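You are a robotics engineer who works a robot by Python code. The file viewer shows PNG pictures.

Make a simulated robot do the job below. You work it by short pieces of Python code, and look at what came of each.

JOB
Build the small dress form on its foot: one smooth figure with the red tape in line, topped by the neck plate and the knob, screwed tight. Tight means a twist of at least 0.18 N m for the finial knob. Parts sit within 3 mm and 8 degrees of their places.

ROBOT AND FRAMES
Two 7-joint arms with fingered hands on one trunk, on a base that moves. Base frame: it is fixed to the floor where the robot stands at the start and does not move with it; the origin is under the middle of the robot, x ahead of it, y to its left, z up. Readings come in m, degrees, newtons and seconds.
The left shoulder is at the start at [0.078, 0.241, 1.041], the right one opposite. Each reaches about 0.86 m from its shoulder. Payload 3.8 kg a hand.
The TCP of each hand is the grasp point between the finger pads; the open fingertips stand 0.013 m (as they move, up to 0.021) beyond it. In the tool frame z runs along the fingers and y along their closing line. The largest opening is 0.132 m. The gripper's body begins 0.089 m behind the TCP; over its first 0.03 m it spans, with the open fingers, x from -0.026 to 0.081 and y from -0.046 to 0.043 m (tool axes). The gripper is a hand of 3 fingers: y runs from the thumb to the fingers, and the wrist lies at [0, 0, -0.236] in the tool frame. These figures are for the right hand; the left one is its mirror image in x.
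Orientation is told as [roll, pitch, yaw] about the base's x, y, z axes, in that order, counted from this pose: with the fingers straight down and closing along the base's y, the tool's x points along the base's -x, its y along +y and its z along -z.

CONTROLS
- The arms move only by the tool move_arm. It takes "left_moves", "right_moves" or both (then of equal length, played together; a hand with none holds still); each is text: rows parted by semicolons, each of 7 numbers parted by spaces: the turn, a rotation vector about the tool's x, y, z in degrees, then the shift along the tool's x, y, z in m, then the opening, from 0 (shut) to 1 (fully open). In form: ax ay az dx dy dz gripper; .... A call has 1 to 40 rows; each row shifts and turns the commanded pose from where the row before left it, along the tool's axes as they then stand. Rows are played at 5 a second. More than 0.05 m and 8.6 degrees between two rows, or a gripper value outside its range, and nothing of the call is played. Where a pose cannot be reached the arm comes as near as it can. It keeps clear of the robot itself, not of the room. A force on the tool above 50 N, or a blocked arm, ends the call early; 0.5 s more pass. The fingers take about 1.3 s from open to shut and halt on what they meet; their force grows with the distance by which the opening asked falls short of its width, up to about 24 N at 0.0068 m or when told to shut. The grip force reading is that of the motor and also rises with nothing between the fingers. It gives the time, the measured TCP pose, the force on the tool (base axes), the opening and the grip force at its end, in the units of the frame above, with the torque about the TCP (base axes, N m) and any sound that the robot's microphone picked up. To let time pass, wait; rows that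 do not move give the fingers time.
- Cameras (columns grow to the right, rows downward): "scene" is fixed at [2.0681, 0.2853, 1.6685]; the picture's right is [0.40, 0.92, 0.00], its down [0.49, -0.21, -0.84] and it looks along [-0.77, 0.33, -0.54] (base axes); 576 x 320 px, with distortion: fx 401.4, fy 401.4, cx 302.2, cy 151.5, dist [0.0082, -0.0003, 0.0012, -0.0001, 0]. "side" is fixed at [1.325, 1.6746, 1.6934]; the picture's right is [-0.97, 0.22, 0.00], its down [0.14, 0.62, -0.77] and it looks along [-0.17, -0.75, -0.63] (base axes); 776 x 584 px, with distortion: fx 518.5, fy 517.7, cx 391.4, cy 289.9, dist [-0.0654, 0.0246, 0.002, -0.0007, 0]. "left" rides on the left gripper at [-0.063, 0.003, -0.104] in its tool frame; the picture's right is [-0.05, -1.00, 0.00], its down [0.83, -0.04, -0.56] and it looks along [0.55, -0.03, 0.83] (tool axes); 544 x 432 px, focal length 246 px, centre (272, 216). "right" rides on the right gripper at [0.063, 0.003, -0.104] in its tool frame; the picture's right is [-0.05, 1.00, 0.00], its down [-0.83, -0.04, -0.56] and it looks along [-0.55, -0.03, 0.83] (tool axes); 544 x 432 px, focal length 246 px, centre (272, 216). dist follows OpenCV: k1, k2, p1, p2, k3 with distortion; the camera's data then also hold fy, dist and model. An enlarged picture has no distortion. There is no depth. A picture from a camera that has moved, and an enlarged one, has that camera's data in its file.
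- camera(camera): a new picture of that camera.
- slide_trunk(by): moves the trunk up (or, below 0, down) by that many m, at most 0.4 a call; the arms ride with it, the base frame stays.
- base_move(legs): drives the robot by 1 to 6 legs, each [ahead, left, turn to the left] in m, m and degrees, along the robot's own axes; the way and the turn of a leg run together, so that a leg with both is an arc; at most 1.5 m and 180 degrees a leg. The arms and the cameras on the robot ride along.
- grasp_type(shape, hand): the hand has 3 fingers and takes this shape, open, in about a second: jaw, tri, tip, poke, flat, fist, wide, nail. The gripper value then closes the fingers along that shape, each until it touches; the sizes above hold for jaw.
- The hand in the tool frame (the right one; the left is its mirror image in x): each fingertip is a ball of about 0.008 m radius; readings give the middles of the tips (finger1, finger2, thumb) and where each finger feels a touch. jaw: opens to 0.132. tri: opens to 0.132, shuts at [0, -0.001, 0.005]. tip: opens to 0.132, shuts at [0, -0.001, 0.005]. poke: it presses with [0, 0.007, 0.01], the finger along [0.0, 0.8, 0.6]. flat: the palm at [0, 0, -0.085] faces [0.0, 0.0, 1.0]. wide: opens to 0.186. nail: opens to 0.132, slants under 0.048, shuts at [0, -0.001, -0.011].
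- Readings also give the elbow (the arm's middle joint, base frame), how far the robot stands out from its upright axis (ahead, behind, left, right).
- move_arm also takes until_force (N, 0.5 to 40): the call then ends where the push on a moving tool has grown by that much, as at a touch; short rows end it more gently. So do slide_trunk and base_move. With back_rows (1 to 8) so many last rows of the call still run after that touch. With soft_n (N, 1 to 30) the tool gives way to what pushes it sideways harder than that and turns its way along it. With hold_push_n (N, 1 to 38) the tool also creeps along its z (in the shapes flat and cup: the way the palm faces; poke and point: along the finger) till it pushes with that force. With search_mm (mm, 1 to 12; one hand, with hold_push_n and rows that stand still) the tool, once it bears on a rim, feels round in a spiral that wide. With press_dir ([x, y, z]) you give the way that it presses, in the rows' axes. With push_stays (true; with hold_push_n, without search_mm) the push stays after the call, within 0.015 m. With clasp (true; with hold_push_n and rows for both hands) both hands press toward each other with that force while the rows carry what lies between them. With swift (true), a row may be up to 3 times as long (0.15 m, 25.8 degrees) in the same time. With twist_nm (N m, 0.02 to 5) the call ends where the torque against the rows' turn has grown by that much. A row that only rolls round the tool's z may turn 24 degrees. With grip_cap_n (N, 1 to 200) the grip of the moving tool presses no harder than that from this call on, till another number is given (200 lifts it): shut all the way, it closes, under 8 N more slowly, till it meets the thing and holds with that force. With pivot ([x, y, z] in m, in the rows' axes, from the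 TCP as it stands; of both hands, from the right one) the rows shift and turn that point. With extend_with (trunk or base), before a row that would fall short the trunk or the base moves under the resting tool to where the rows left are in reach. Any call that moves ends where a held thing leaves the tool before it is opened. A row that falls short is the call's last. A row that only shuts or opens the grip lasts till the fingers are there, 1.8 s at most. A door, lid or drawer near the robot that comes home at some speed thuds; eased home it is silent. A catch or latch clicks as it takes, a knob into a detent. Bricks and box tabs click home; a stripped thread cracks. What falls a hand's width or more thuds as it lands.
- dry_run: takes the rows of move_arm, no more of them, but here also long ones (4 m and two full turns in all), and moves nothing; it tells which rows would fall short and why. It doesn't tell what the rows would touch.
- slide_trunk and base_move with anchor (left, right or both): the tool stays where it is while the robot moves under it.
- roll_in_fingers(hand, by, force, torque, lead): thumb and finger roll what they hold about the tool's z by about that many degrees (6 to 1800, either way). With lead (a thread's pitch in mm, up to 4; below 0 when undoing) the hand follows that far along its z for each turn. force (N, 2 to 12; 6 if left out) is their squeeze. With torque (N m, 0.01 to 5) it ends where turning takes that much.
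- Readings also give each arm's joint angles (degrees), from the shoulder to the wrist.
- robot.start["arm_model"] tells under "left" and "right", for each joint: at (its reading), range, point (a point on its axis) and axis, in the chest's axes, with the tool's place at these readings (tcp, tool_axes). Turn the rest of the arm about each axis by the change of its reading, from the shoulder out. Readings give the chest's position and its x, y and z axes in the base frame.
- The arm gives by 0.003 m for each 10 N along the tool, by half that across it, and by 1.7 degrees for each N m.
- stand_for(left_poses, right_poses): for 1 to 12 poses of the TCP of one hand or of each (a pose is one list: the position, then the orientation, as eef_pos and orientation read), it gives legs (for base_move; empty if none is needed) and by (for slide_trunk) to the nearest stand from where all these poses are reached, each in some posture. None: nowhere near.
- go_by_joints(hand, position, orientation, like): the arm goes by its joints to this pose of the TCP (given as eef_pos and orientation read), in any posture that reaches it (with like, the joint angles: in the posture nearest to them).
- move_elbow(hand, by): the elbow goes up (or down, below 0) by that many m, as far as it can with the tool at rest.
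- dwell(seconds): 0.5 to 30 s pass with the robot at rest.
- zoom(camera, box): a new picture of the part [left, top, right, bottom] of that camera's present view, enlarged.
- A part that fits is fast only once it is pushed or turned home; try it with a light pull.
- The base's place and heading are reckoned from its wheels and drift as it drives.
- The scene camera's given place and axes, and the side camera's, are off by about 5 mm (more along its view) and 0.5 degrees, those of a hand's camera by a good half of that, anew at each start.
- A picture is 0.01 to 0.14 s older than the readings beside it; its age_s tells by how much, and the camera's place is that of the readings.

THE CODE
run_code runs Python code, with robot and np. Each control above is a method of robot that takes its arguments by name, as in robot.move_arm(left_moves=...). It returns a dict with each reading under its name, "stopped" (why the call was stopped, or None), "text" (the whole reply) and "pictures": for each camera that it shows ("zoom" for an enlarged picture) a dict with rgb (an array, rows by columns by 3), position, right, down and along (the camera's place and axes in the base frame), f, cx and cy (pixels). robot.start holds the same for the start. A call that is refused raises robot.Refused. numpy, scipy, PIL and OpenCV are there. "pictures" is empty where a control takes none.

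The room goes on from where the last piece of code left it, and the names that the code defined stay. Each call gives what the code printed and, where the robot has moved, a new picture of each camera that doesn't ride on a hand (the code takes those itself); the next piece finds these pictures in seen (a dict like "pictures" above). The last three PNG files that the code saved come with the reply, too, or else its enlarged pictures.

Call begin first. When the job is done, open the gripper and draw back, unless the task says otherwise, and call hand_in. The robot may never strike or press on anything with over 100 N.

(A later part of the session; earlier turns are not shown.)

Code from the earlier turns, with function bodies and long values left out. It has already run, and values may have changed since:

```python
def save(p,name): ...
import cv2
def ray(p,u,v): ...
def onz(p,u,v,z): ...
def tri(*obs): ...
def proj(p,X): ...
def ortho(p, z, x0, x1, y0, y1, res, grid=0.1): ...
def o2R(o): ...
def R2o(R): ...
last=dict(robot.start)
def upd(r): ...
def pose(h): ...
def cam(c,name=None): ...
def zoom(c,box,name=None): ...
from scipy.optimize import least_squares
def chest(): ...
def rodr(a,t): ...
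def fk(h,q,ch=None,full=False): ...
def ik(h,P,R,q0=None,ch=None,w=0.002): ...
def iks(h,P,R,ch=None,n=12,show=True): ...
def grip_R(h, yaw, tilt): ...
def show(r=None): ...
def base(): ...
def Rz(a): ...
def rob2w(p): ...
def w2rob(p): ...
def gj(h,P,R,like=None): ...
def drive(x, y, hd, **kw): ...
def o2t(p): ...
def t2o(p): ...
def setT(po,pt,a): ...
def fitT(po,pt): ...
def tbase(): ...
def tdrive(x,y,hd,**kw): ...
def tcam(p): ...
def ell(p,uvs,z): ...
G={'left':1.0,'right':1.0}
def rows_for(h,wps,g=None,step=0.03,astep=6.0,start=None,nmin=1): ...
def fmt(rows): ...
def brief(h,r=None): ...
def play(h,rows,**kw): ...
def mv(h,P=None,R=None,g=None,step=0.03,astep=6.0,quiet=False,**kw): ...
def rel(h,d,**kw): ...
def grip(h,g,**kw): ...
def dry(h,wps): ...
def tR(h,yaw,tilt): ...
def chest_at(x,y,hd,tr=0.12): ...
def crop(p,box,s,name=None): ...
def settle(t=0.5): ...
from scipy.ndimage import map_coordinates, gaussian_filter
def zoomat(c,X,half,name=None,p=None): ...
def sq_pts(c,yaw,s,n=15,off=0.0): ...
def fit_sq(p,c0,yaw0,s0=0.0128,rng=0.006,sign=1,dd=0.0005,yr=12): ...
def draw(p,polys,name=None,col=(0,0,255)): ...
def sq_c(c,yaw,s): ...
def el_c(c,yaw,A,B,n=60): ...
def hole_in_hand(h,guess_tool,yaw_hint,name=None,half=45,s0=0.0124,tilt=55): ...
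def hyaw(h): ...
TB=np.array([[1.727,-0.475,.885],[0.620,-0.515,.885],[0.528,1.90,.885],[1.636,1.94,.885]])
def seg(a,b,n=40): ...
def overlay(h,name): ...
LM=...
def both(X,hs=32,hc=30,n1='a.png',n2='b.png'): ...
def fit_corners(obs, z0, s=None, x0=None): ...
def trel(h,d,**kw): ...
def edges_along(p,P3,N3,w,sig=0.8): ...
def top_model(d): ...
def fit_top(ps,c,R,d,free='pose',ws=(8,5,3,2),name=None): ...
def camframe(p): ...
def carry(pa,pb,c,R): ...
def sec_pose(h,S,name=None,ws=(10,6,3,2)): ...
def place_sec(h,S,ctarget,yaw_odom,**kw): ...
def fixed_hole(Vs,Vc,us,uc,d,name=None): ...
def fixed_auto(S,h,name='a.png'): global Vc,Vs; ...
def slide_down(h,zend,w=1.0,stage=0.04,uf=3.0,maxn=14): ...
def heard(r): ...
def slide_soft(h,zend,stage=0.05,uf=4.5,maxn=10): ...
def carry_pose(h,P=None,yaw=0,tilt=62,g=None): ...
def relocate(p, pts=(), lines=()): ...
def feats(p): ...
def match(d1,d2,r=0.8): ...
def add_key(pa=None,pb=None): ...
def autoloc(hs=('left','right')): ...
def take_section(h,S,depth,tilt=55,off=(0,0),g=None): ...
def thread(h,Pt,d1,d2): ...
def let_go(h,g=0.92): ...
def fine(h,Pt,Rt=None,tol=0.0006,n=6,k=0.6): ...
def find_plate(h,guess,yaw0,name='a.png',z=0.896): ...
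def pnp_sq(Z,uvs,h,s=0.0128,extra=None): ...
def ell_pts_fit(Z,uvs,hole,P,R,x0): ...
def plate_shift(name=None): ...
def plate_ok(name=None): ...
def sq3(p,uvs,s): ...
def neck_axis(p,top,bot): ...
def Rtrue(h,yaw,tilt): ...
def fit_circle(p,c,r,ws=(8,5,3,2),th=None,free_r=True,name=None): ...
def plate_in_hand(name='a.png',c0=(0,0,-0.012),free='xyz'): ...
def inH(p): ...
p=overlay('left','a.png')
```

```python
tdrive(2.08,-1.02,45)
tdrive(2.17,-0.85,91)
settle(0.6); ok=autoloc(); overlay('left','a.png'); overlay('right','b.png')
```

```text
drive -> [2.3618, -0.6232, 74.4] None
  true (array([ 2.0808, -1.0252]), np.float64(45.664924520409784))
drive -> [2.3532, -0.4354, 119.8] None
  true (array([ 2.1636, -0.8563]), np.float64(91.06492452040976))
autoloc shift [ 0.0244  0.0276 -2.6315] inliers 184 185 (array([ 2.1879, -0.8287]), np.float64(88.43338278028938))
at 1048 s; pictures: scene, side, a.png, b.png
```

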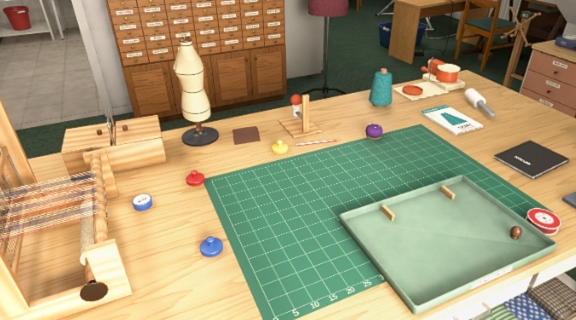

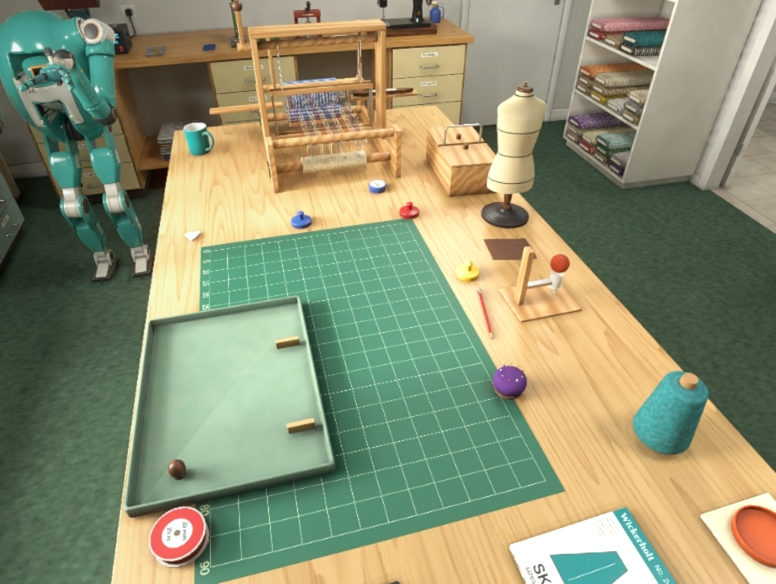

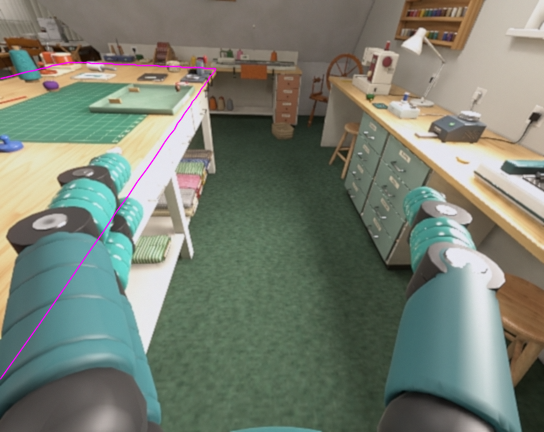

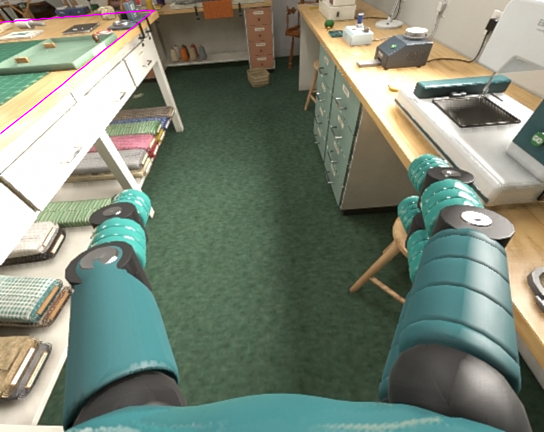

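```python
tdrive(2.22,0,91)
tdrive(2.22,0.85,180)
settle(0.6); ok=autoloc(); p=overlay('left','a.png'); overlay('right','b.png')
print(proj(tcam(p),[1.569,1.126,0.908]))
```

```text
drive -> [1.9492, 0.2778, 122.9] None
  true (array([ 2.2142, -0.0095]), np.float64(91.53338278028934))
drive -> [1.528, 1.0161, -148.0] None
  true (array([2.2389, 0.8402]), np.float64(-179.36661721971063))
autoloc shift [ 0.0256  0.0362 -0.2006] inliers 37 45 (array([2.2645, 0.8764]), np.float64(-179.56720961358678))
[[565.0366 303.2916]]
at 1062 s; pictures: scene, side, a.png, b.png
```

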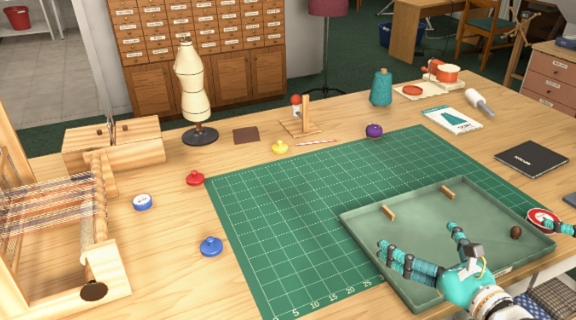

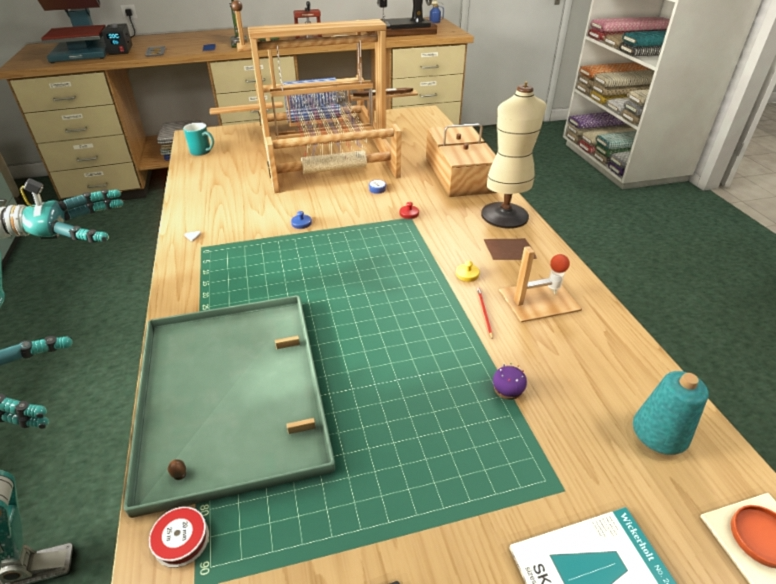

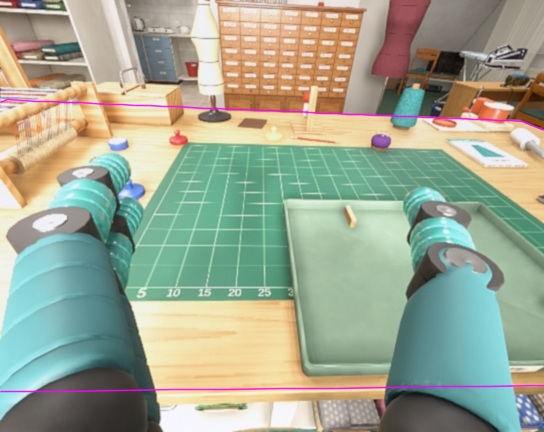

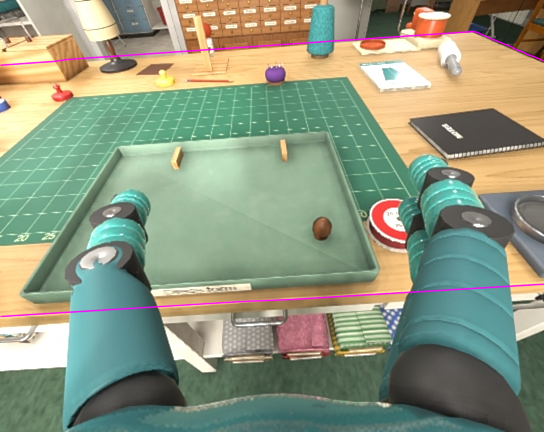

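```python
tdrive(2.25,1.27,180)
for h in('left','right'):
    r=upd(robot.move_elbow(hand=h,by=0.3)); brief(h,r)
settle(0.8)
KN=np.array([1.569,1.126,0.906])
p=cam('left','left.png'); print(proj(tcam(p),KN))
Vs=zoomat('side',KN,22,'a.png'); Vc=zoomat('scene',KN,22,'b.png')
```

```text
drive -> [1.3166, 1.3199, -147.8] None
  true (array([2.2434, 1.2459]), np.float64(-179.3672096135868))
left odom [0.9291 0.8516 1.1477] true [1.6681 1.0498 1.1477] ori [2.7, -84.8, -150.6] F [-0.4, -1.5, 0.2] T [-0.02, -0.03, 0.03] w 0.132 gf 0.0 q [65, 63, -52, 129, 1, -77, 171] stop: None
right odom [0.7501 1.1901 1.101 ] true [1.6928 1.4319 1.101 ] ori [-0.1, 75.2, 32.1] F [0.2, -0.3, -0.5] T [0.0, 0.01, 0.02] w 0.1321 gf 0.1 q [63, 65, -52, 134, 9, -82, 171] stop: None
[[318.49   304.2199]]
at 1072 s; pictures: scene, side, left.png, a.png, b.png
```

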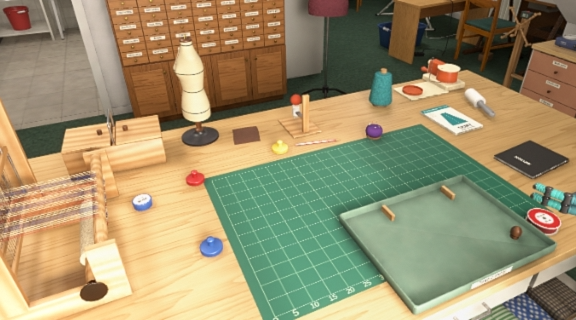

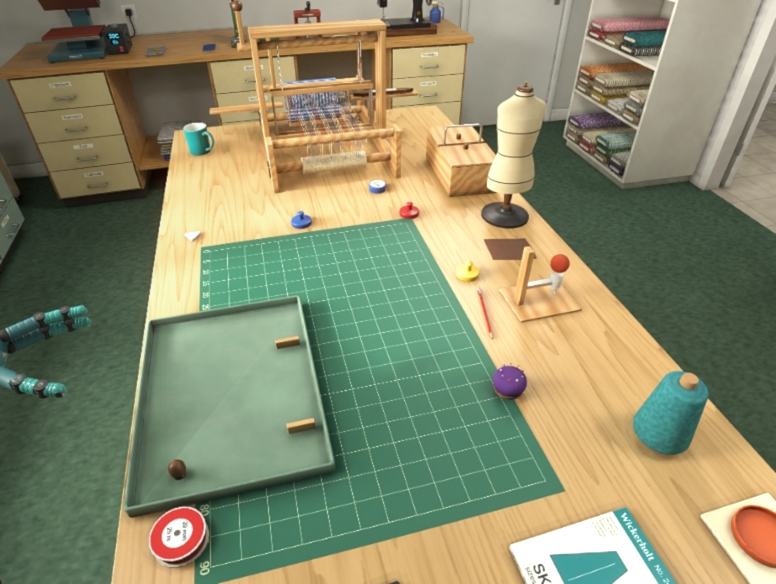

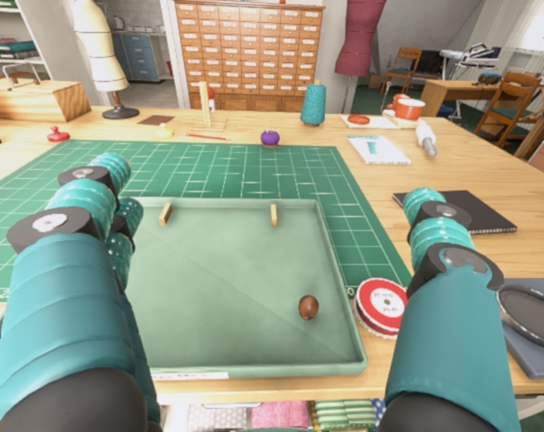

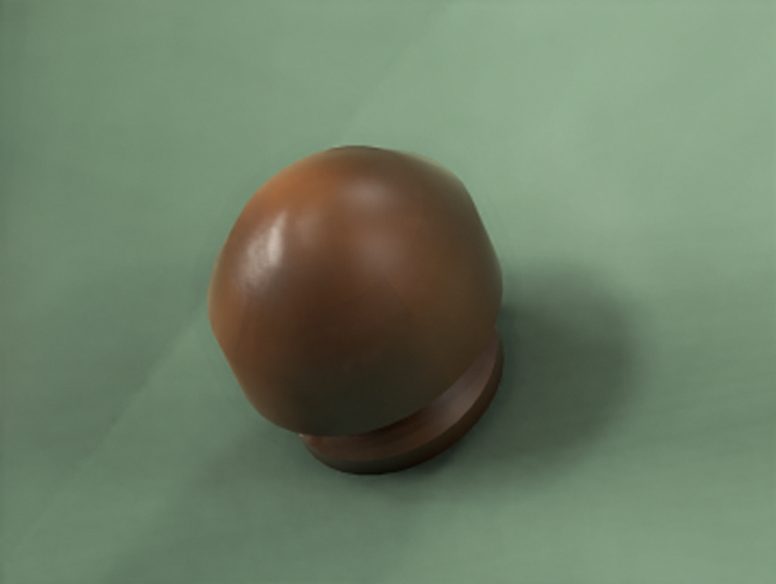

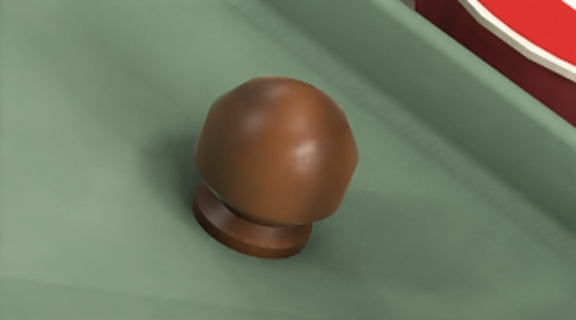

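```python
X,res=tri((Vs,356,290),(Vc,276,151)); print(X,res)
for V,w in((Vs,291),(Vc,163)): print('dia',w/V['f']*((X-np.array(V['position']))@np.array(V['along'])))
# base ring overlay
th=np.linspace(0,2*np.pi,60); U=np.c_[np.cos(th),np.sin(th),0*th]
for V,u,n in((Vs,(356,290),'a.png'),(Vc,(276,151),'b.png')):
    c=onz(V,*u,X[2]); draw(V,[c+0.0135*U,c+0.011*U-[0,0,0.019],c+0.011*U-[0,0,0.016]],n)
relocate(p,pts=[((308.5,306),X),((270,136.5),LM['pin']),((120,110.5),LM['foot'])])
KN=X
r=upd(robot.grasp_type(shape='jaw',hand='left')); G['left']=1.0
tdrive(2.07,1.27,180)
dry('left',[(t2o([1.60,1.10,1.15]),tR('left',180,45)),(t2o(KN+[0,0,0.12]),tR('left',160,0)),(t2o(KN),tR('left',160,0))])
```

```text
[1.5695 1.1254 0.9093] [0.0032, 0.0032]
dia 0.03207486700202206
dia 0.03311640425241733
shift [-0.0035  0.0033 -0.9453] res [ 0.3  0.4  0.5  0.  -1.1 -6.7] (array([2.2399, 1.2493]), np.float64(179.68748211809884))
drive -> [1.1692, 1.2498, -147.7] None
  true (array([2.0779, 1.2693]), np.float64(179.78748211809886))
every row is in reach
left fingertips at the last pose, as now bent (base frame): [[0.822, 0.779, 0.904], [0.846, 0.785, 0.904], [0.801, 0.927, 0.904]]
at 1075 s; pictures: scene, side, a.png, b.png
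```

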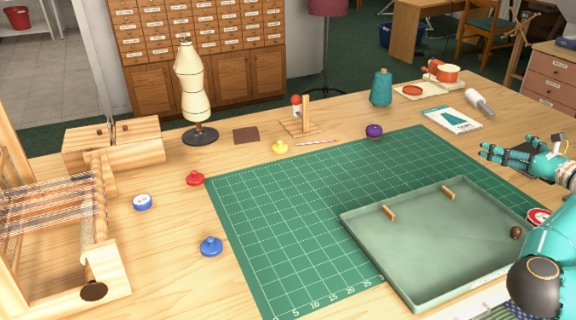

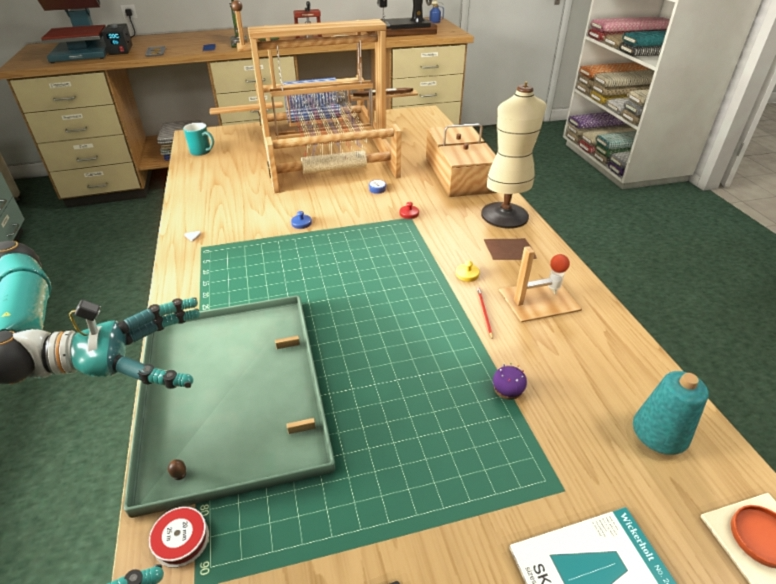

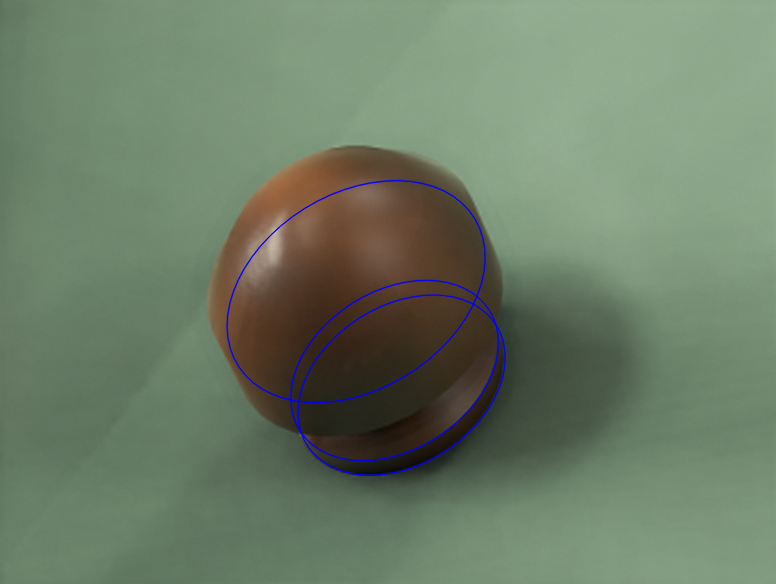

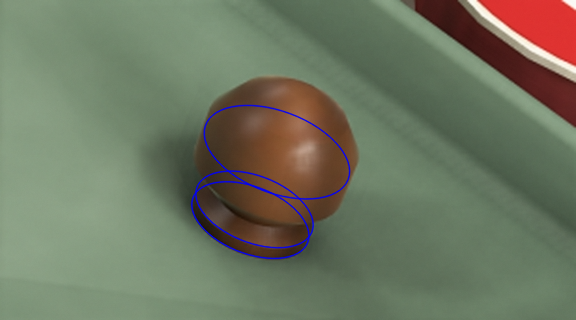

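```python
mv('left',t2o([1.58,1.10,1.15]),tR('left',170,45))
mv('left',t2o(KN+[0,0,0.12]),tR('left',160,0),g=0.5); settle(0.8)
print(last['left_elbow'])
p=cam('left','left.png'); Zk=zoomat('left',t2o(KN),45,'a.png',p)
```

```text
left odom [0.8409 0.8392 1.1488] true [1.5804 1.0995 1.1488] ori [0.1, -45.0, -157.7] F [-0.9, -0.2, 0.5] T [0.0, -0.02, -0.01] w 0.132 gf 0.1 q [74, 63, -32, 127, 63, -96, 149] stop: None
left odom [0.8181 0.8547 1.0303] true [1.5695 1.1248 1.0303] ori [0.0, -0.2, -167.1] F [0.9, -0.2, 0.3] T [0.0, 0.01, -0.01] w 0.066 gf 0.0 q [88, 48, -57, 86, 89, -103, 127] stop: None
[1.0958, 0.7641, 1.1979]
at 1080 s; pictures: scene, side, left.png, a.png
```

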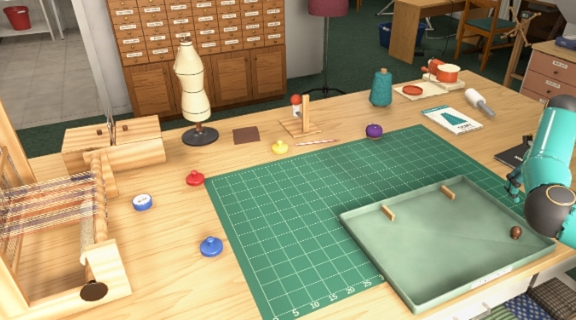

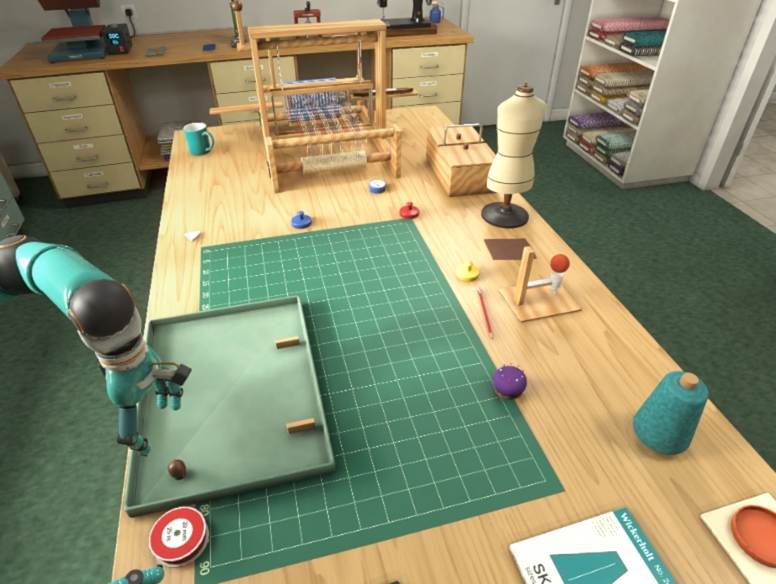

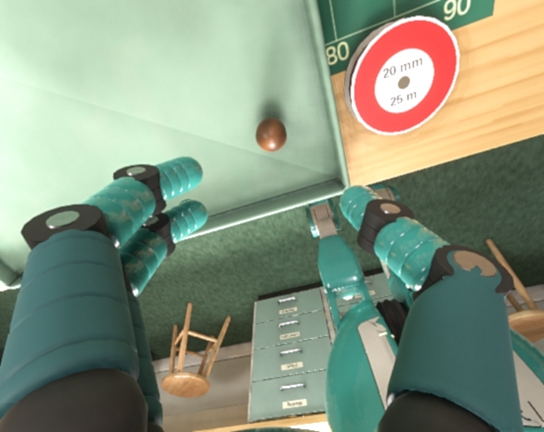

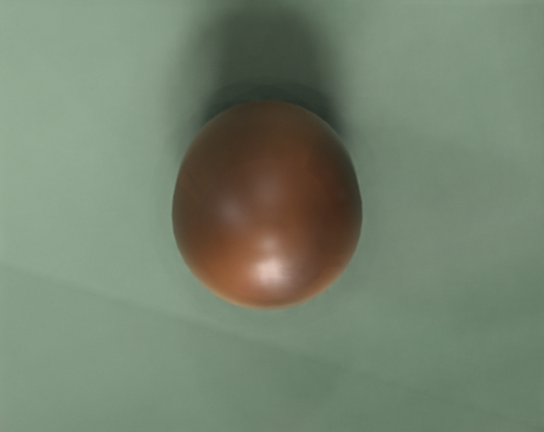

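```python
k1=onz(Zk,267,212,0.908); print(k1,o2t(k1),190/Zk['f']*((k1-np.array(Zk['position']))@np.array(Zk['along'])))
Rk=tR('left',145,0)
mv('left',np.r_[k1[:2],0.955],Rk,g=0.38,step=0.015); settle(1.0)
print(pose('left')[0],last['left_fingertips'])
Zk2=zoomat('left',k1,55,'a.png'); cam('left','left.png')
Vc=zoomat('scene',KN+[0,0,0.02],45,'b.png')
```

```text
[0.8172 0.8541 0.908 ] [1.5684 1.1248 0.908 ] 0.02840817056788337
left odom [0.8179 0.8546 0.9546] true [1.5692 1.1248 0.9546] ori [-0.1, 0.3, 177.6] F [0.2, -0.3, 0.0] T [-0.01, 0.01, 0.0] w 0.0502 gf 0.0 q [81, 46, -60, 87, 84, -97, 111] stop: None
[0.8179 0.8545 0.9548] [[-0.0116, 0.0324, 0.0049], [0.0117, 0.0333, 0.0045], [0.0006, -0.0335, 0.0039]]
at 1082 s; pictures: scene, side, a.png, left.png, b.png
```

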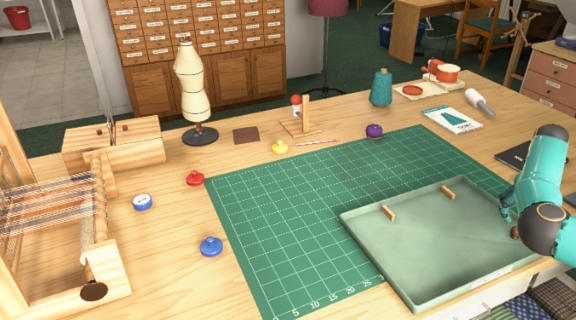

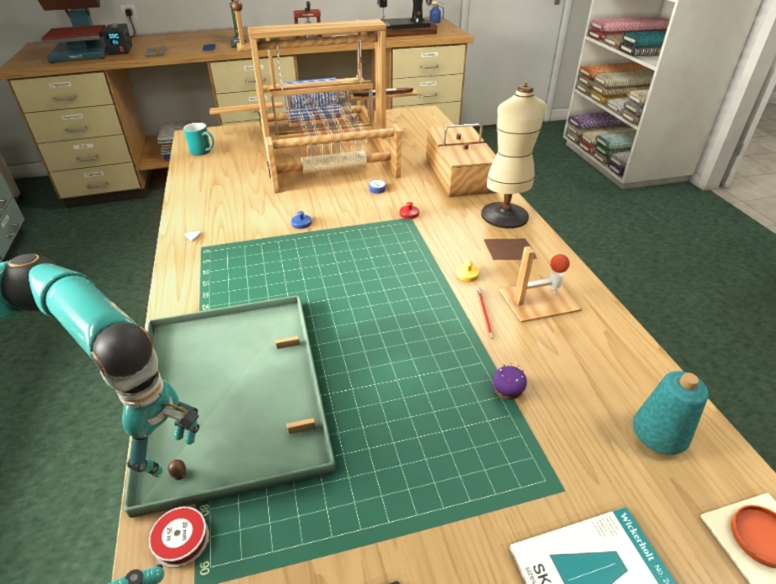

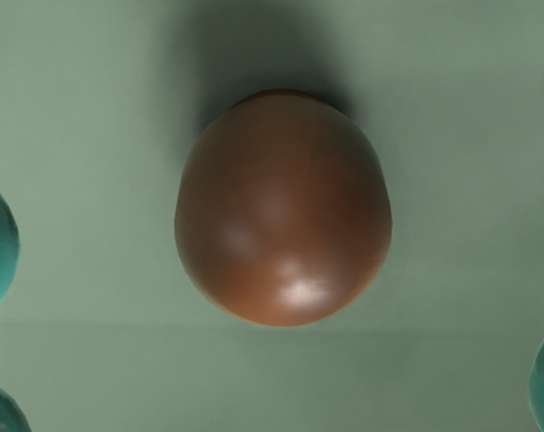

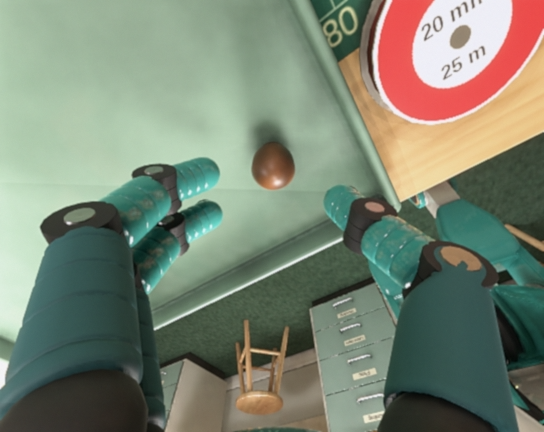

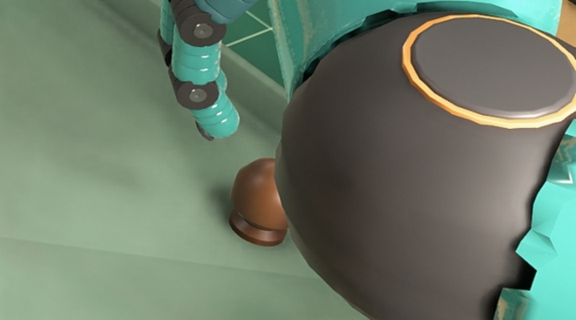

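```python
from scipy.ndimage import distance_transform_edt, binary_fill_holes, label
Vc0=None
def sil(V):
    im=gaussian_filter(np.asarray(V['rgb']).astype(float),(1,1,0)); m=(im[...,0]-im[...,1]>-6)
    l,n=label(m); H,W=m.shape; m=binary_fill_holes(l==l[H//2,W//2]); return m
views=[Vs,Zk,Zk2]; cs0=[onz(Vs,356,290,0.9093)-[0,0,0.019],np.r_[k1[:2],0.887],np.r_[onz(Zk2,283,225,0.910)[:2],0.887]]
edges=[]
for V in views:
    m=sil(V); cn=max(cv2.findContours(m.astype(np.uint8),cv2.RETR_EXTERNAL,cv2.CHAIN_APPROX_NONE)[0],key=len)[:,0].astype(float); edges.append(cv2.convexHull(cn.astype(np.float32))[:,0].astype(float))
DIR=np.c_[np.cos(np.linspace(0,2*np.pi,72,endpoint=False)),np.sin(np.linspace(0,2*np.pi,72,endpoint=False))]
th=np.linspace(0,2*np.pi,90,endpoint=False); U=np.c_[np.cos(th),np.sin(th),0*th]
def model(c,pr): return np.vstack([c+r*U+[0,0,z] for r,z in pr])
def f(x):
    pr=x[:10].reshape(5,2)*1e-3; pr=np.vstack([[x[10]*1e-3,0],pr]); out=[]
    for i,(V,E) in enumerate(zip(views,edges)):
        c=cs0[i]+np.r_[x[11+2*i:13+2*i],0]*1e-3
        out+=list((proj(V,model(c,pr))@DIR.T).max(0)-(E@DIR.T).max(0))
    return np.r_[out,(x[:10]-x0[:10])*0.1]
x0=np.array([10,10,13,14,14,22,11,30,5,34,11,0,0,0,0,0,0.])
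s=least_squares(f,x0,loss='cauchy',f_scale=1); print(np.round(s.x,1),np.median(np.abs(s.fun)))
PR=np.vstack([[s.x[10],0],s.x[:10].reshape(5,2)])*1e-3
for i,n in((0,'a.png'),(2,'b.png')):
    c=cs0[i]+np.r_[s.x[11+2*i:13+2*i],0]*1e-3; print(c); draw(views[i],[c+r*U+[0,0,z] for r,z in PR],n)
KO=cs0[2]+np.r_[s.x[15:17],0]*1e-3
```

```text
[10.  10.  13.  14.  14.2 21.6 10.3 29.   5.  34.  12.6  0.9 -1.4  0.7  0.1  1.6  0.1] 0.4392225791416777
[1.5731 1.1256 0.8903]
[0.819  0.8555 0.887 ]
at 1082 s; pictures: a.png, b.png
```

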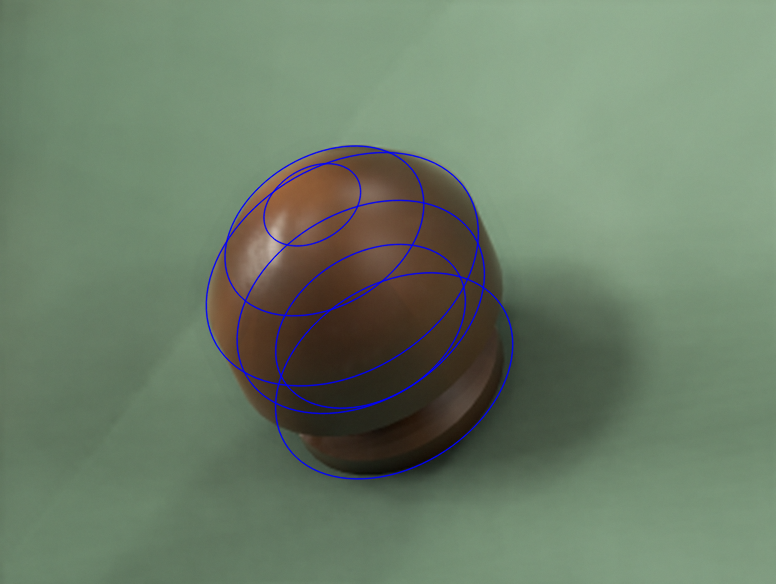

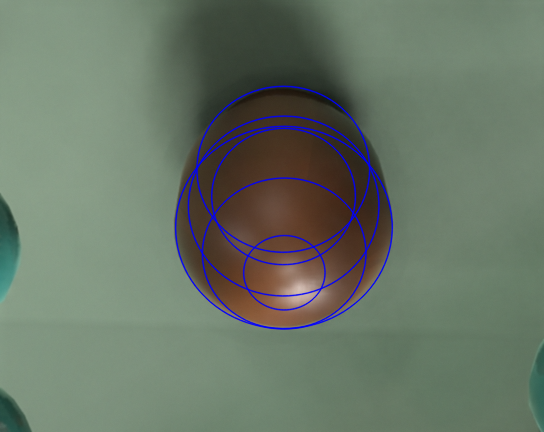

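```python
kh=onz(inH(Zk2),283.5,226,0.909-0.9548); print(kh)
tgt=np.array([0.0,0.0015,0])   # where the knob should stand in the hand
d=kh-tgt
rows=[[0,0,0,-d[0],d[1],0.004,0.38]]+[[0,0,0,0,0,0.0053,0.38]]*8
r=play('left',rows,until_force=3); settle(0.8); brief('left',r); print(pose('left')[0])
Zk3=inH(zoom('left',[202,140,342,251],'a.png'))
Vs2=zoomat('side',KN,45,'b.png')
```

```text
[-0.0005 -0.0011 -0.0458]
left odom [0.8178 0.8583 0.9069] true [1.5712 1.128  0.9069] ori [-0.1, 0.3, 177.7] F [0.2, 0.2, 0.1] T [0.0, -0.01, -0.01] w 0.0504 gf 0.0 q [78, 45, -63, 87, 81, -92, 111] stop: None
[0.8178 0.8583 0.9069]
at 1085 s; pictures: scene, side, a.png, b.png
```

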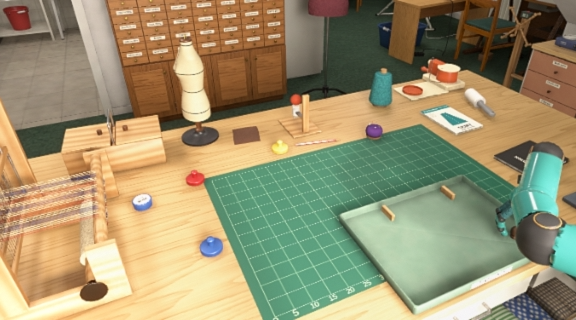

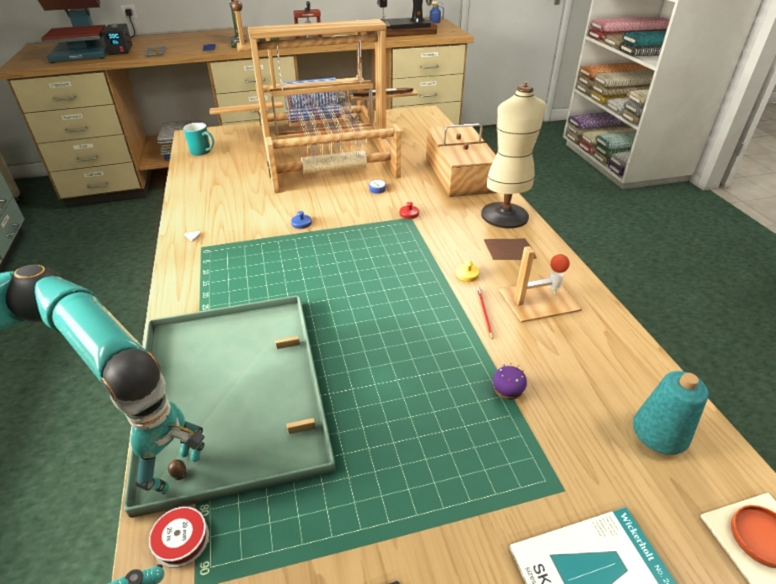

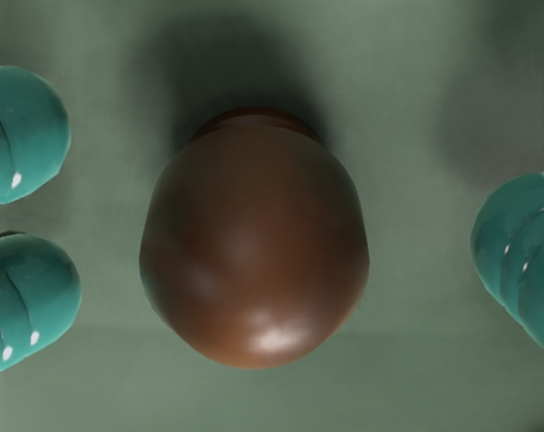

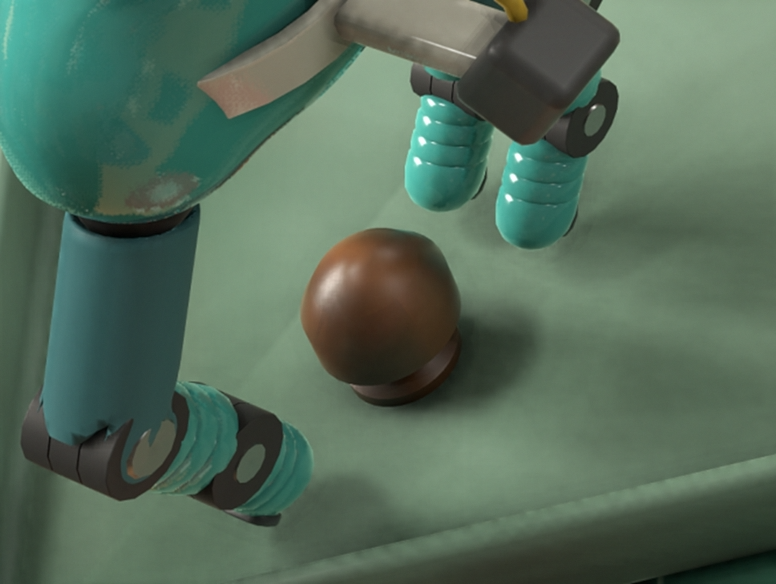

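```python
for z in (0,0.002,0.004): 
    k=onz(Zk3,254.5,262,z); print(k,230/Zk3['f']*((k-Zk3['position'])@Zk3['along']))
r=play('left',[[0,0,0,0.0008,0,0,0.3],[0,0,0,0,0,0,0.26]],grip_cap_n=7)
r=play('left',[[0,0,0,0,0,0,0]]*3,grip_cap_n=7); settle(0.5); brief('left',r)
print(last['left_fingertips'],r.get('left_touch'))
Zk4=inH(zoom('left',[202,140,342,251],'a.png'))
r=play('left',[[0,0,0,0,0,-0.008,0]]*6); settle(0.8); brief('left',r)
print(last['left_fingertips'],r.get('left_touch'))
Zk5=inH(zoom('left',[202,140,342,251],'b.png'))
Vs2=zoomat('side',KN+[0,0,0.048],30,'c.png')
```

```text
[-0.0012  0.0019  0.    ] 0.02932939300025574
[-0.     0.002  0.002] 0.028765366211789285
[0.0012 0.002  0.004 ] 0.02820133942332282
left odom [0.8178 0.8583 0.9069] true [1.5712 1.128  0.9069] ori [-0.1, 0.3, 177.7] F [-0.4, 0.3, -0.5] T [-0.03, 0.0, 0.01] w 0.021 gf 5.9 q [78, 45, -63, 87, 81, -92, 111] stop: None
[[-0.0122, 0.0167, 0.0054], [0.0123, 0.0203, 0.0042], [0.0003, -0.0176, 0.0041]] [[-0.0083, 0.0128, 0.0049], [0.0087, 0.0136, 0.0045], [-0.001, -0.0106, 0.0051]]
left odom [0.8176 0.8563 0.9545] true [1.5699 1.1264 0.9545] ori [-0.1, 0.3, 177.6] F [-0.4, -0.6, -0.2] T [0.01, 0.02, 0.02] w 0.0195 gf 7.5 q [81, 47, -60, 88, 84, -96, 112] stop: None
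[[-0.0122, 0.0167, 0.0054], [0.0123, 0.0203, 0.0042], [0.0003, -0.0176, 0.0041]] [[-0.0081, 0.0117, 0.0052], [0.0086, 0.0139, 0.0051], [-0.001, -0.0104, 0.0033]]
at 1091 s; pictures: scene, side, a.png, b.png, c.png
```

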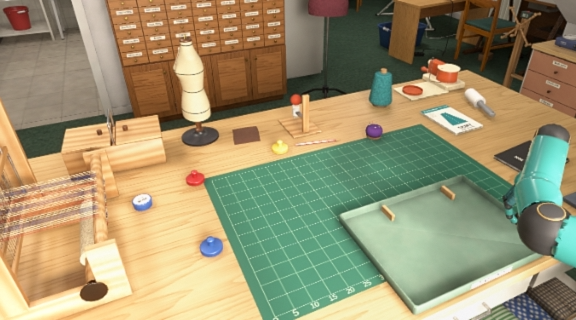

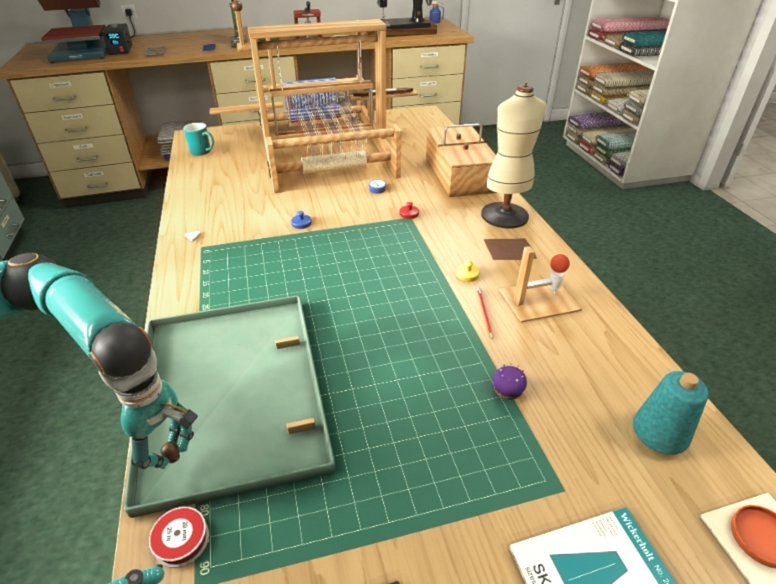

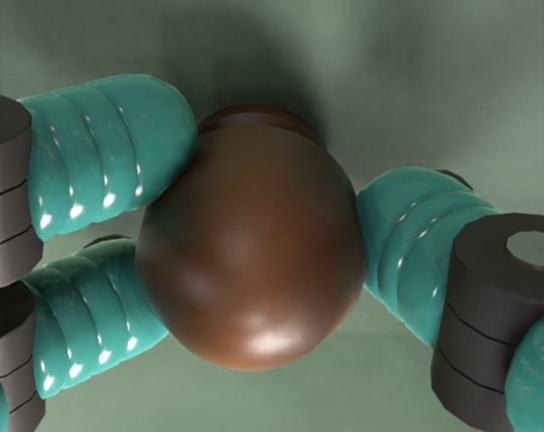

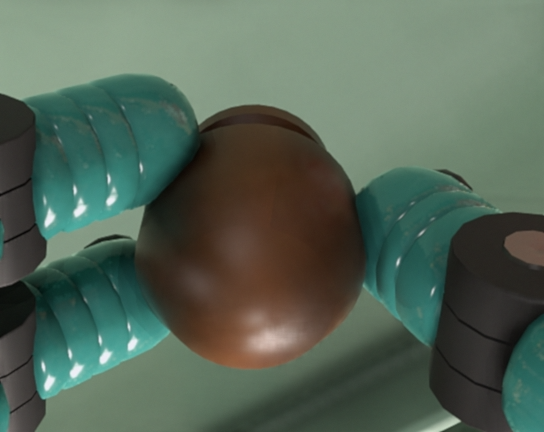

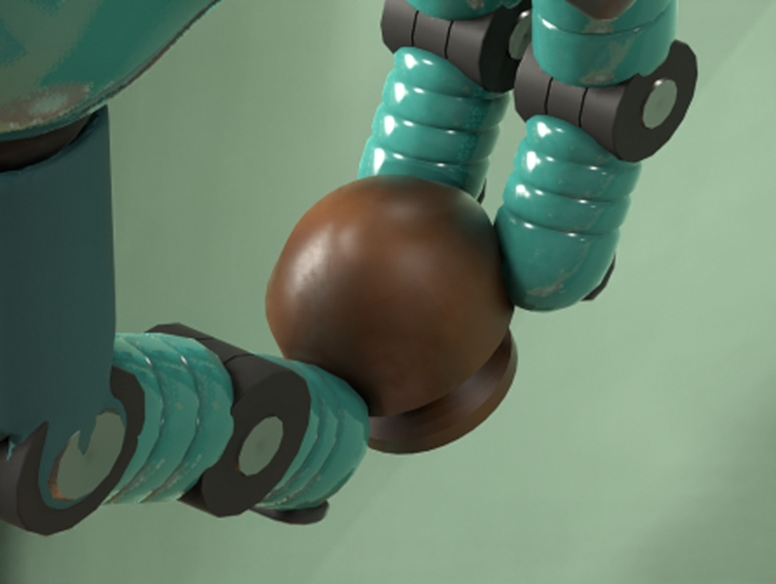

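```python
mv('left',t2o([1.57,1.11,1.10]),tR('left',160,10),step=0.02,astep=4)
mv('left',t2o([1.53,1.09,1.15]),tR('left',175,55),step=0.02,astep=4)
tdrive(2.22,1.05,None)
carry_pose('right',[0.55,-0.19,1.1],0,75)
carry_pose('left',[0.58,0.19,1.15],0,85)
settle(0.8); print(last['stands out'])
Zk6=inH(zoom('left',[202,140,342,251],'a.png'))
p=overlay('left','b.png'); pr=overlay('right','c.png')
for k in ('pin','foot','c2','c1','c4'): print(k,proj(tcam(p),LM[k])[0],proj(tcam(pr),LM[k])[0])
```

```text
left odom [0.8279 0.8428 1.1019] true [1.5713 1.1095 1.1019] ori [0.0, -10.2, -167.7] F [0.3, -0.1, -0.1] T [0.03, -0.02, -0.01] w 0.0195 gf 7.4 q [91, 56, -51, 95, 90, -102, 129] stop: None
left odom [0.8029 0.8033 1.1509] true [1.529  1.0897 1.1509] ori [-0.3, -55.2, -151.9] F [0.8, 0.6, -0.7] T [0.0, -0.02, -0.02] w 0.0195 gf 6.8 q [80, 68, -47, 125, 50, -82, 158] stop: None
drive -> [1.3945, 1.1466, -147.1] None
  true (array([2.2124, 1.0612]), np.float64(-179.6125178819011))
right odom [0.8297 1.0093 1.1014] true [1.6623 1.249  1.1014] ori [0.0, 74.9, 33.0] F [-0.3, 0.0, -0.4] T [-0.05, -0.01, 0.02] w 0.1321 gf 0.0 q [36, 13, -6, 131, -5, -84, 108] stop: None
left odom [1.0106 0.6714 1.1504] true [1.6333 0.8668 1.1504] ori [0.9, -84.9, -148.2] F [-0.3, 0.2, 0.0] T [0.03, 0.0, 0.0] w 0.0197 gf 7.2 q [39, 10, -3, 126, -8, -72, 105] stop: None
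[0.6, 0.28, 0.327, 0.347]
pin [330.9174 143.5151] [215.0181  80.3421]
foot [167.1514 108.3885] [61.4032 60.8523]
c2 [410.1335 212.7319] [239.5502 146.516 ]
c1 [195.9733 207.1317] [ 17.9538 160.6343]
c4 [120.3637 409.1549] [-171.669   335.1941]
at 1106 s; pictures: scene, side, a.png, b.png, c.png
```

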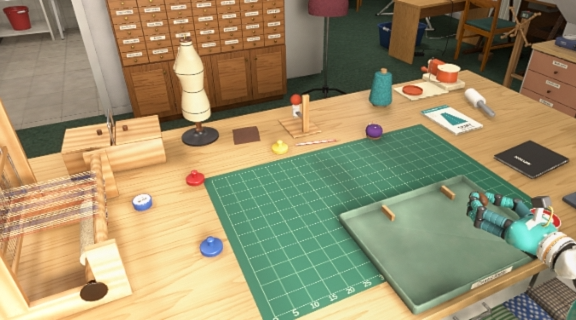

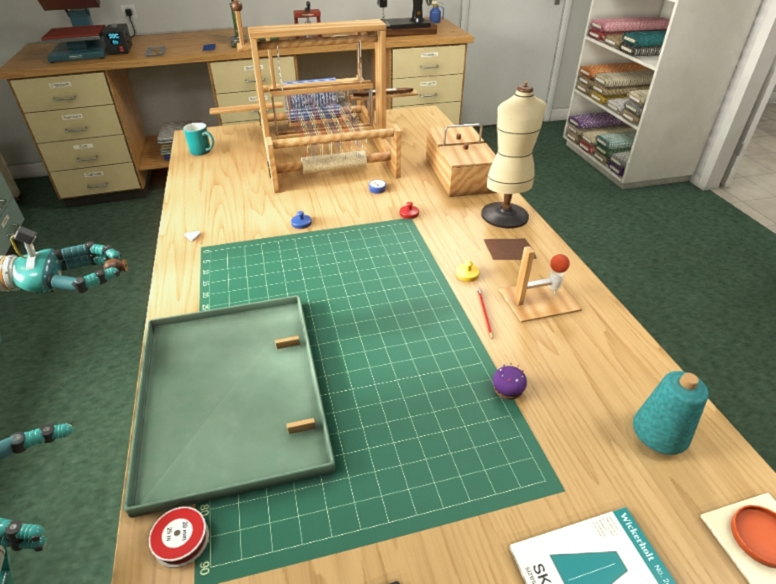

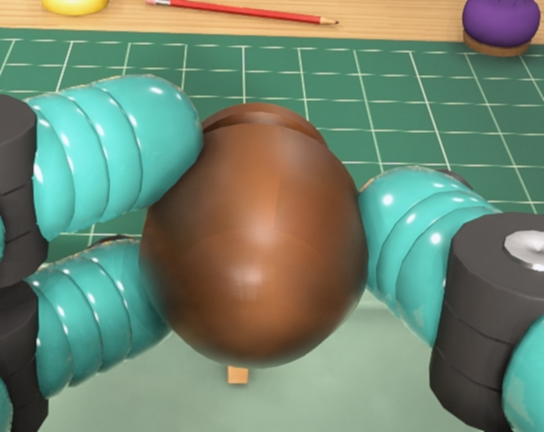

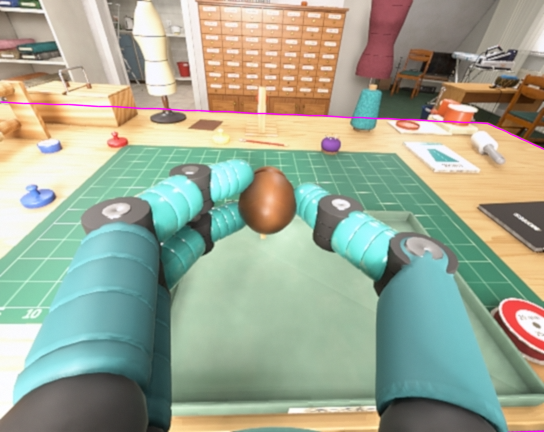

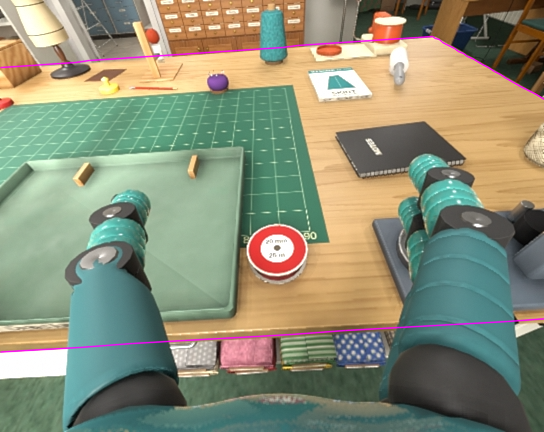

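```python
tdrive(2.21,1.05,-89)
tdrive(2.21,0.2,None); settle(0.6); print(last['left_grip_width'],last['left_gripper_force'])
Zk6=inH(zoom('left',[202,140,342,251],'a.png'))
p=overlay('left','b.png'); pr=overlay('right','c.png')
```

```text
drive -> [1.4039, 1.1401, -55.7] None
  true (array([2.2169, 1.0506]), np.float64(-88.21251788190114))
drive -> [1.8384, 0.4548, -56.3] None
  true (array([2.2149, 0.2392]), np.float64(-88.81251788190113))
0.0194 6.6
at 1116 s; pictures: scene, side, a.png, b.png, c.png
```

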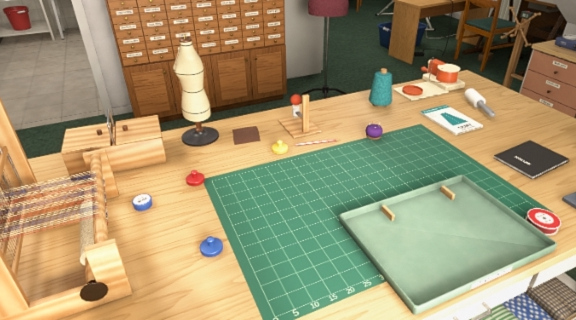

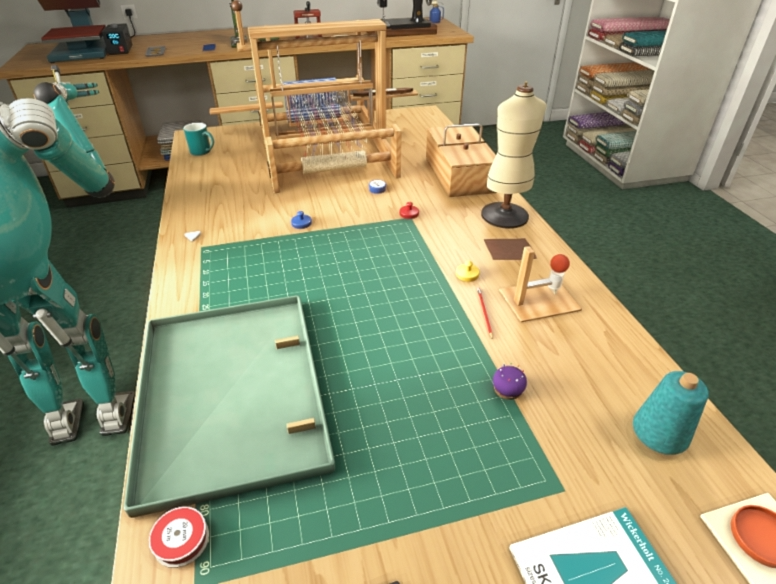

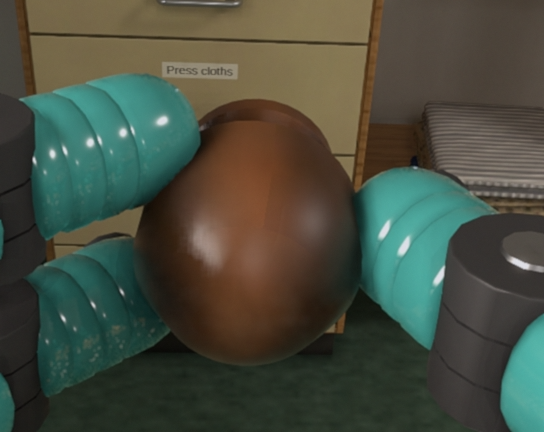

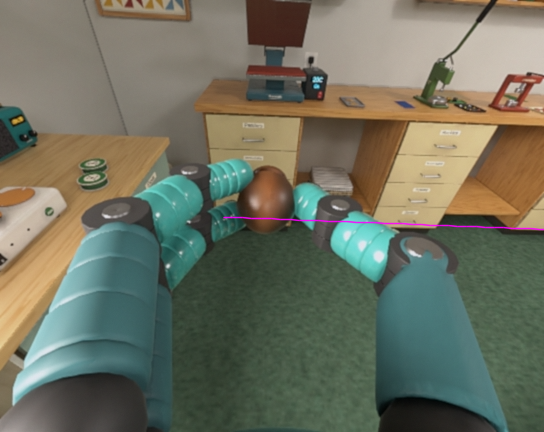

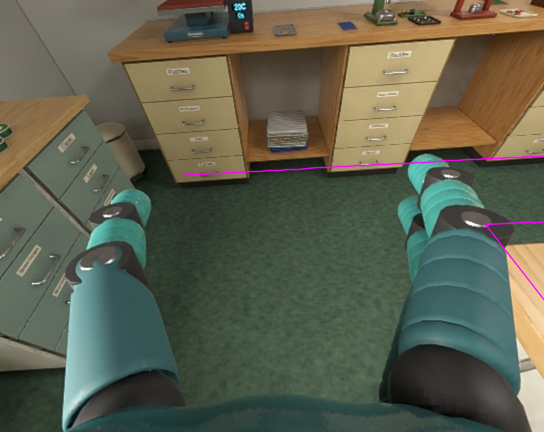

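```python
tdrive(2.22,-0.62,-135)
tdrive(2.17,-0.80,-178)
tdrive(2.12,-0.92,None); settle(0.6); print(last['left_grip_width'],last['left_gripper_force'])
Zk6=inH(zoom('left',[202,140,342,251],'a.png'))
p=overlay('left','b.png'); pr=overlay('right','c.png')
print(TB)
for k in ('shelfF','shelfN','sbtop'): print(k,proj(tcam(p),LM[k])[0],proj(tcam(pr),LM[k])[0])
print([ (proj(tcam(p),t)[0],proj(tcam(pr),t)[0]) for t in TB[:2]])
```

```text
drive -> [2.302, -0.2636, -101.8] None
  true (array([ 2.2197, -0.6158]), np.float64(-134.31251788190113))
drive -> [2.3574, -0.4441, -146.3] None
  true (array([ 2.1694, -0.7978]), np.float64(-178.81251788190116))
drive -> [2.3826, -0.572, -146.2] None
  true (array([ 2.1219, -0.9192]), np.float64(-178.71251788190114))
0.0201 4.8
[[ 1.727 -0.475  0.885]
 [ 0.619 -0.505  0.885]
 [ 0.528  1.9    0.885]
 [ 1.636  1.94   0.885]]
shelfF [210.1123 154.8533] [178.1506 111.7378]
shelfN [279.5958 157.5323] [250.721  106.8354]
sbtop [198.0938  86.4741] [119.6296  32.7429]
[(array([1338.7735,  819.2021]), array([687.9121, 599.3434])), (array([425.6745, 133.1321]), array([342.8487,  56.7828]))]
at 1129 s; pictures: scene, side, a.png, b.png, c.png
```

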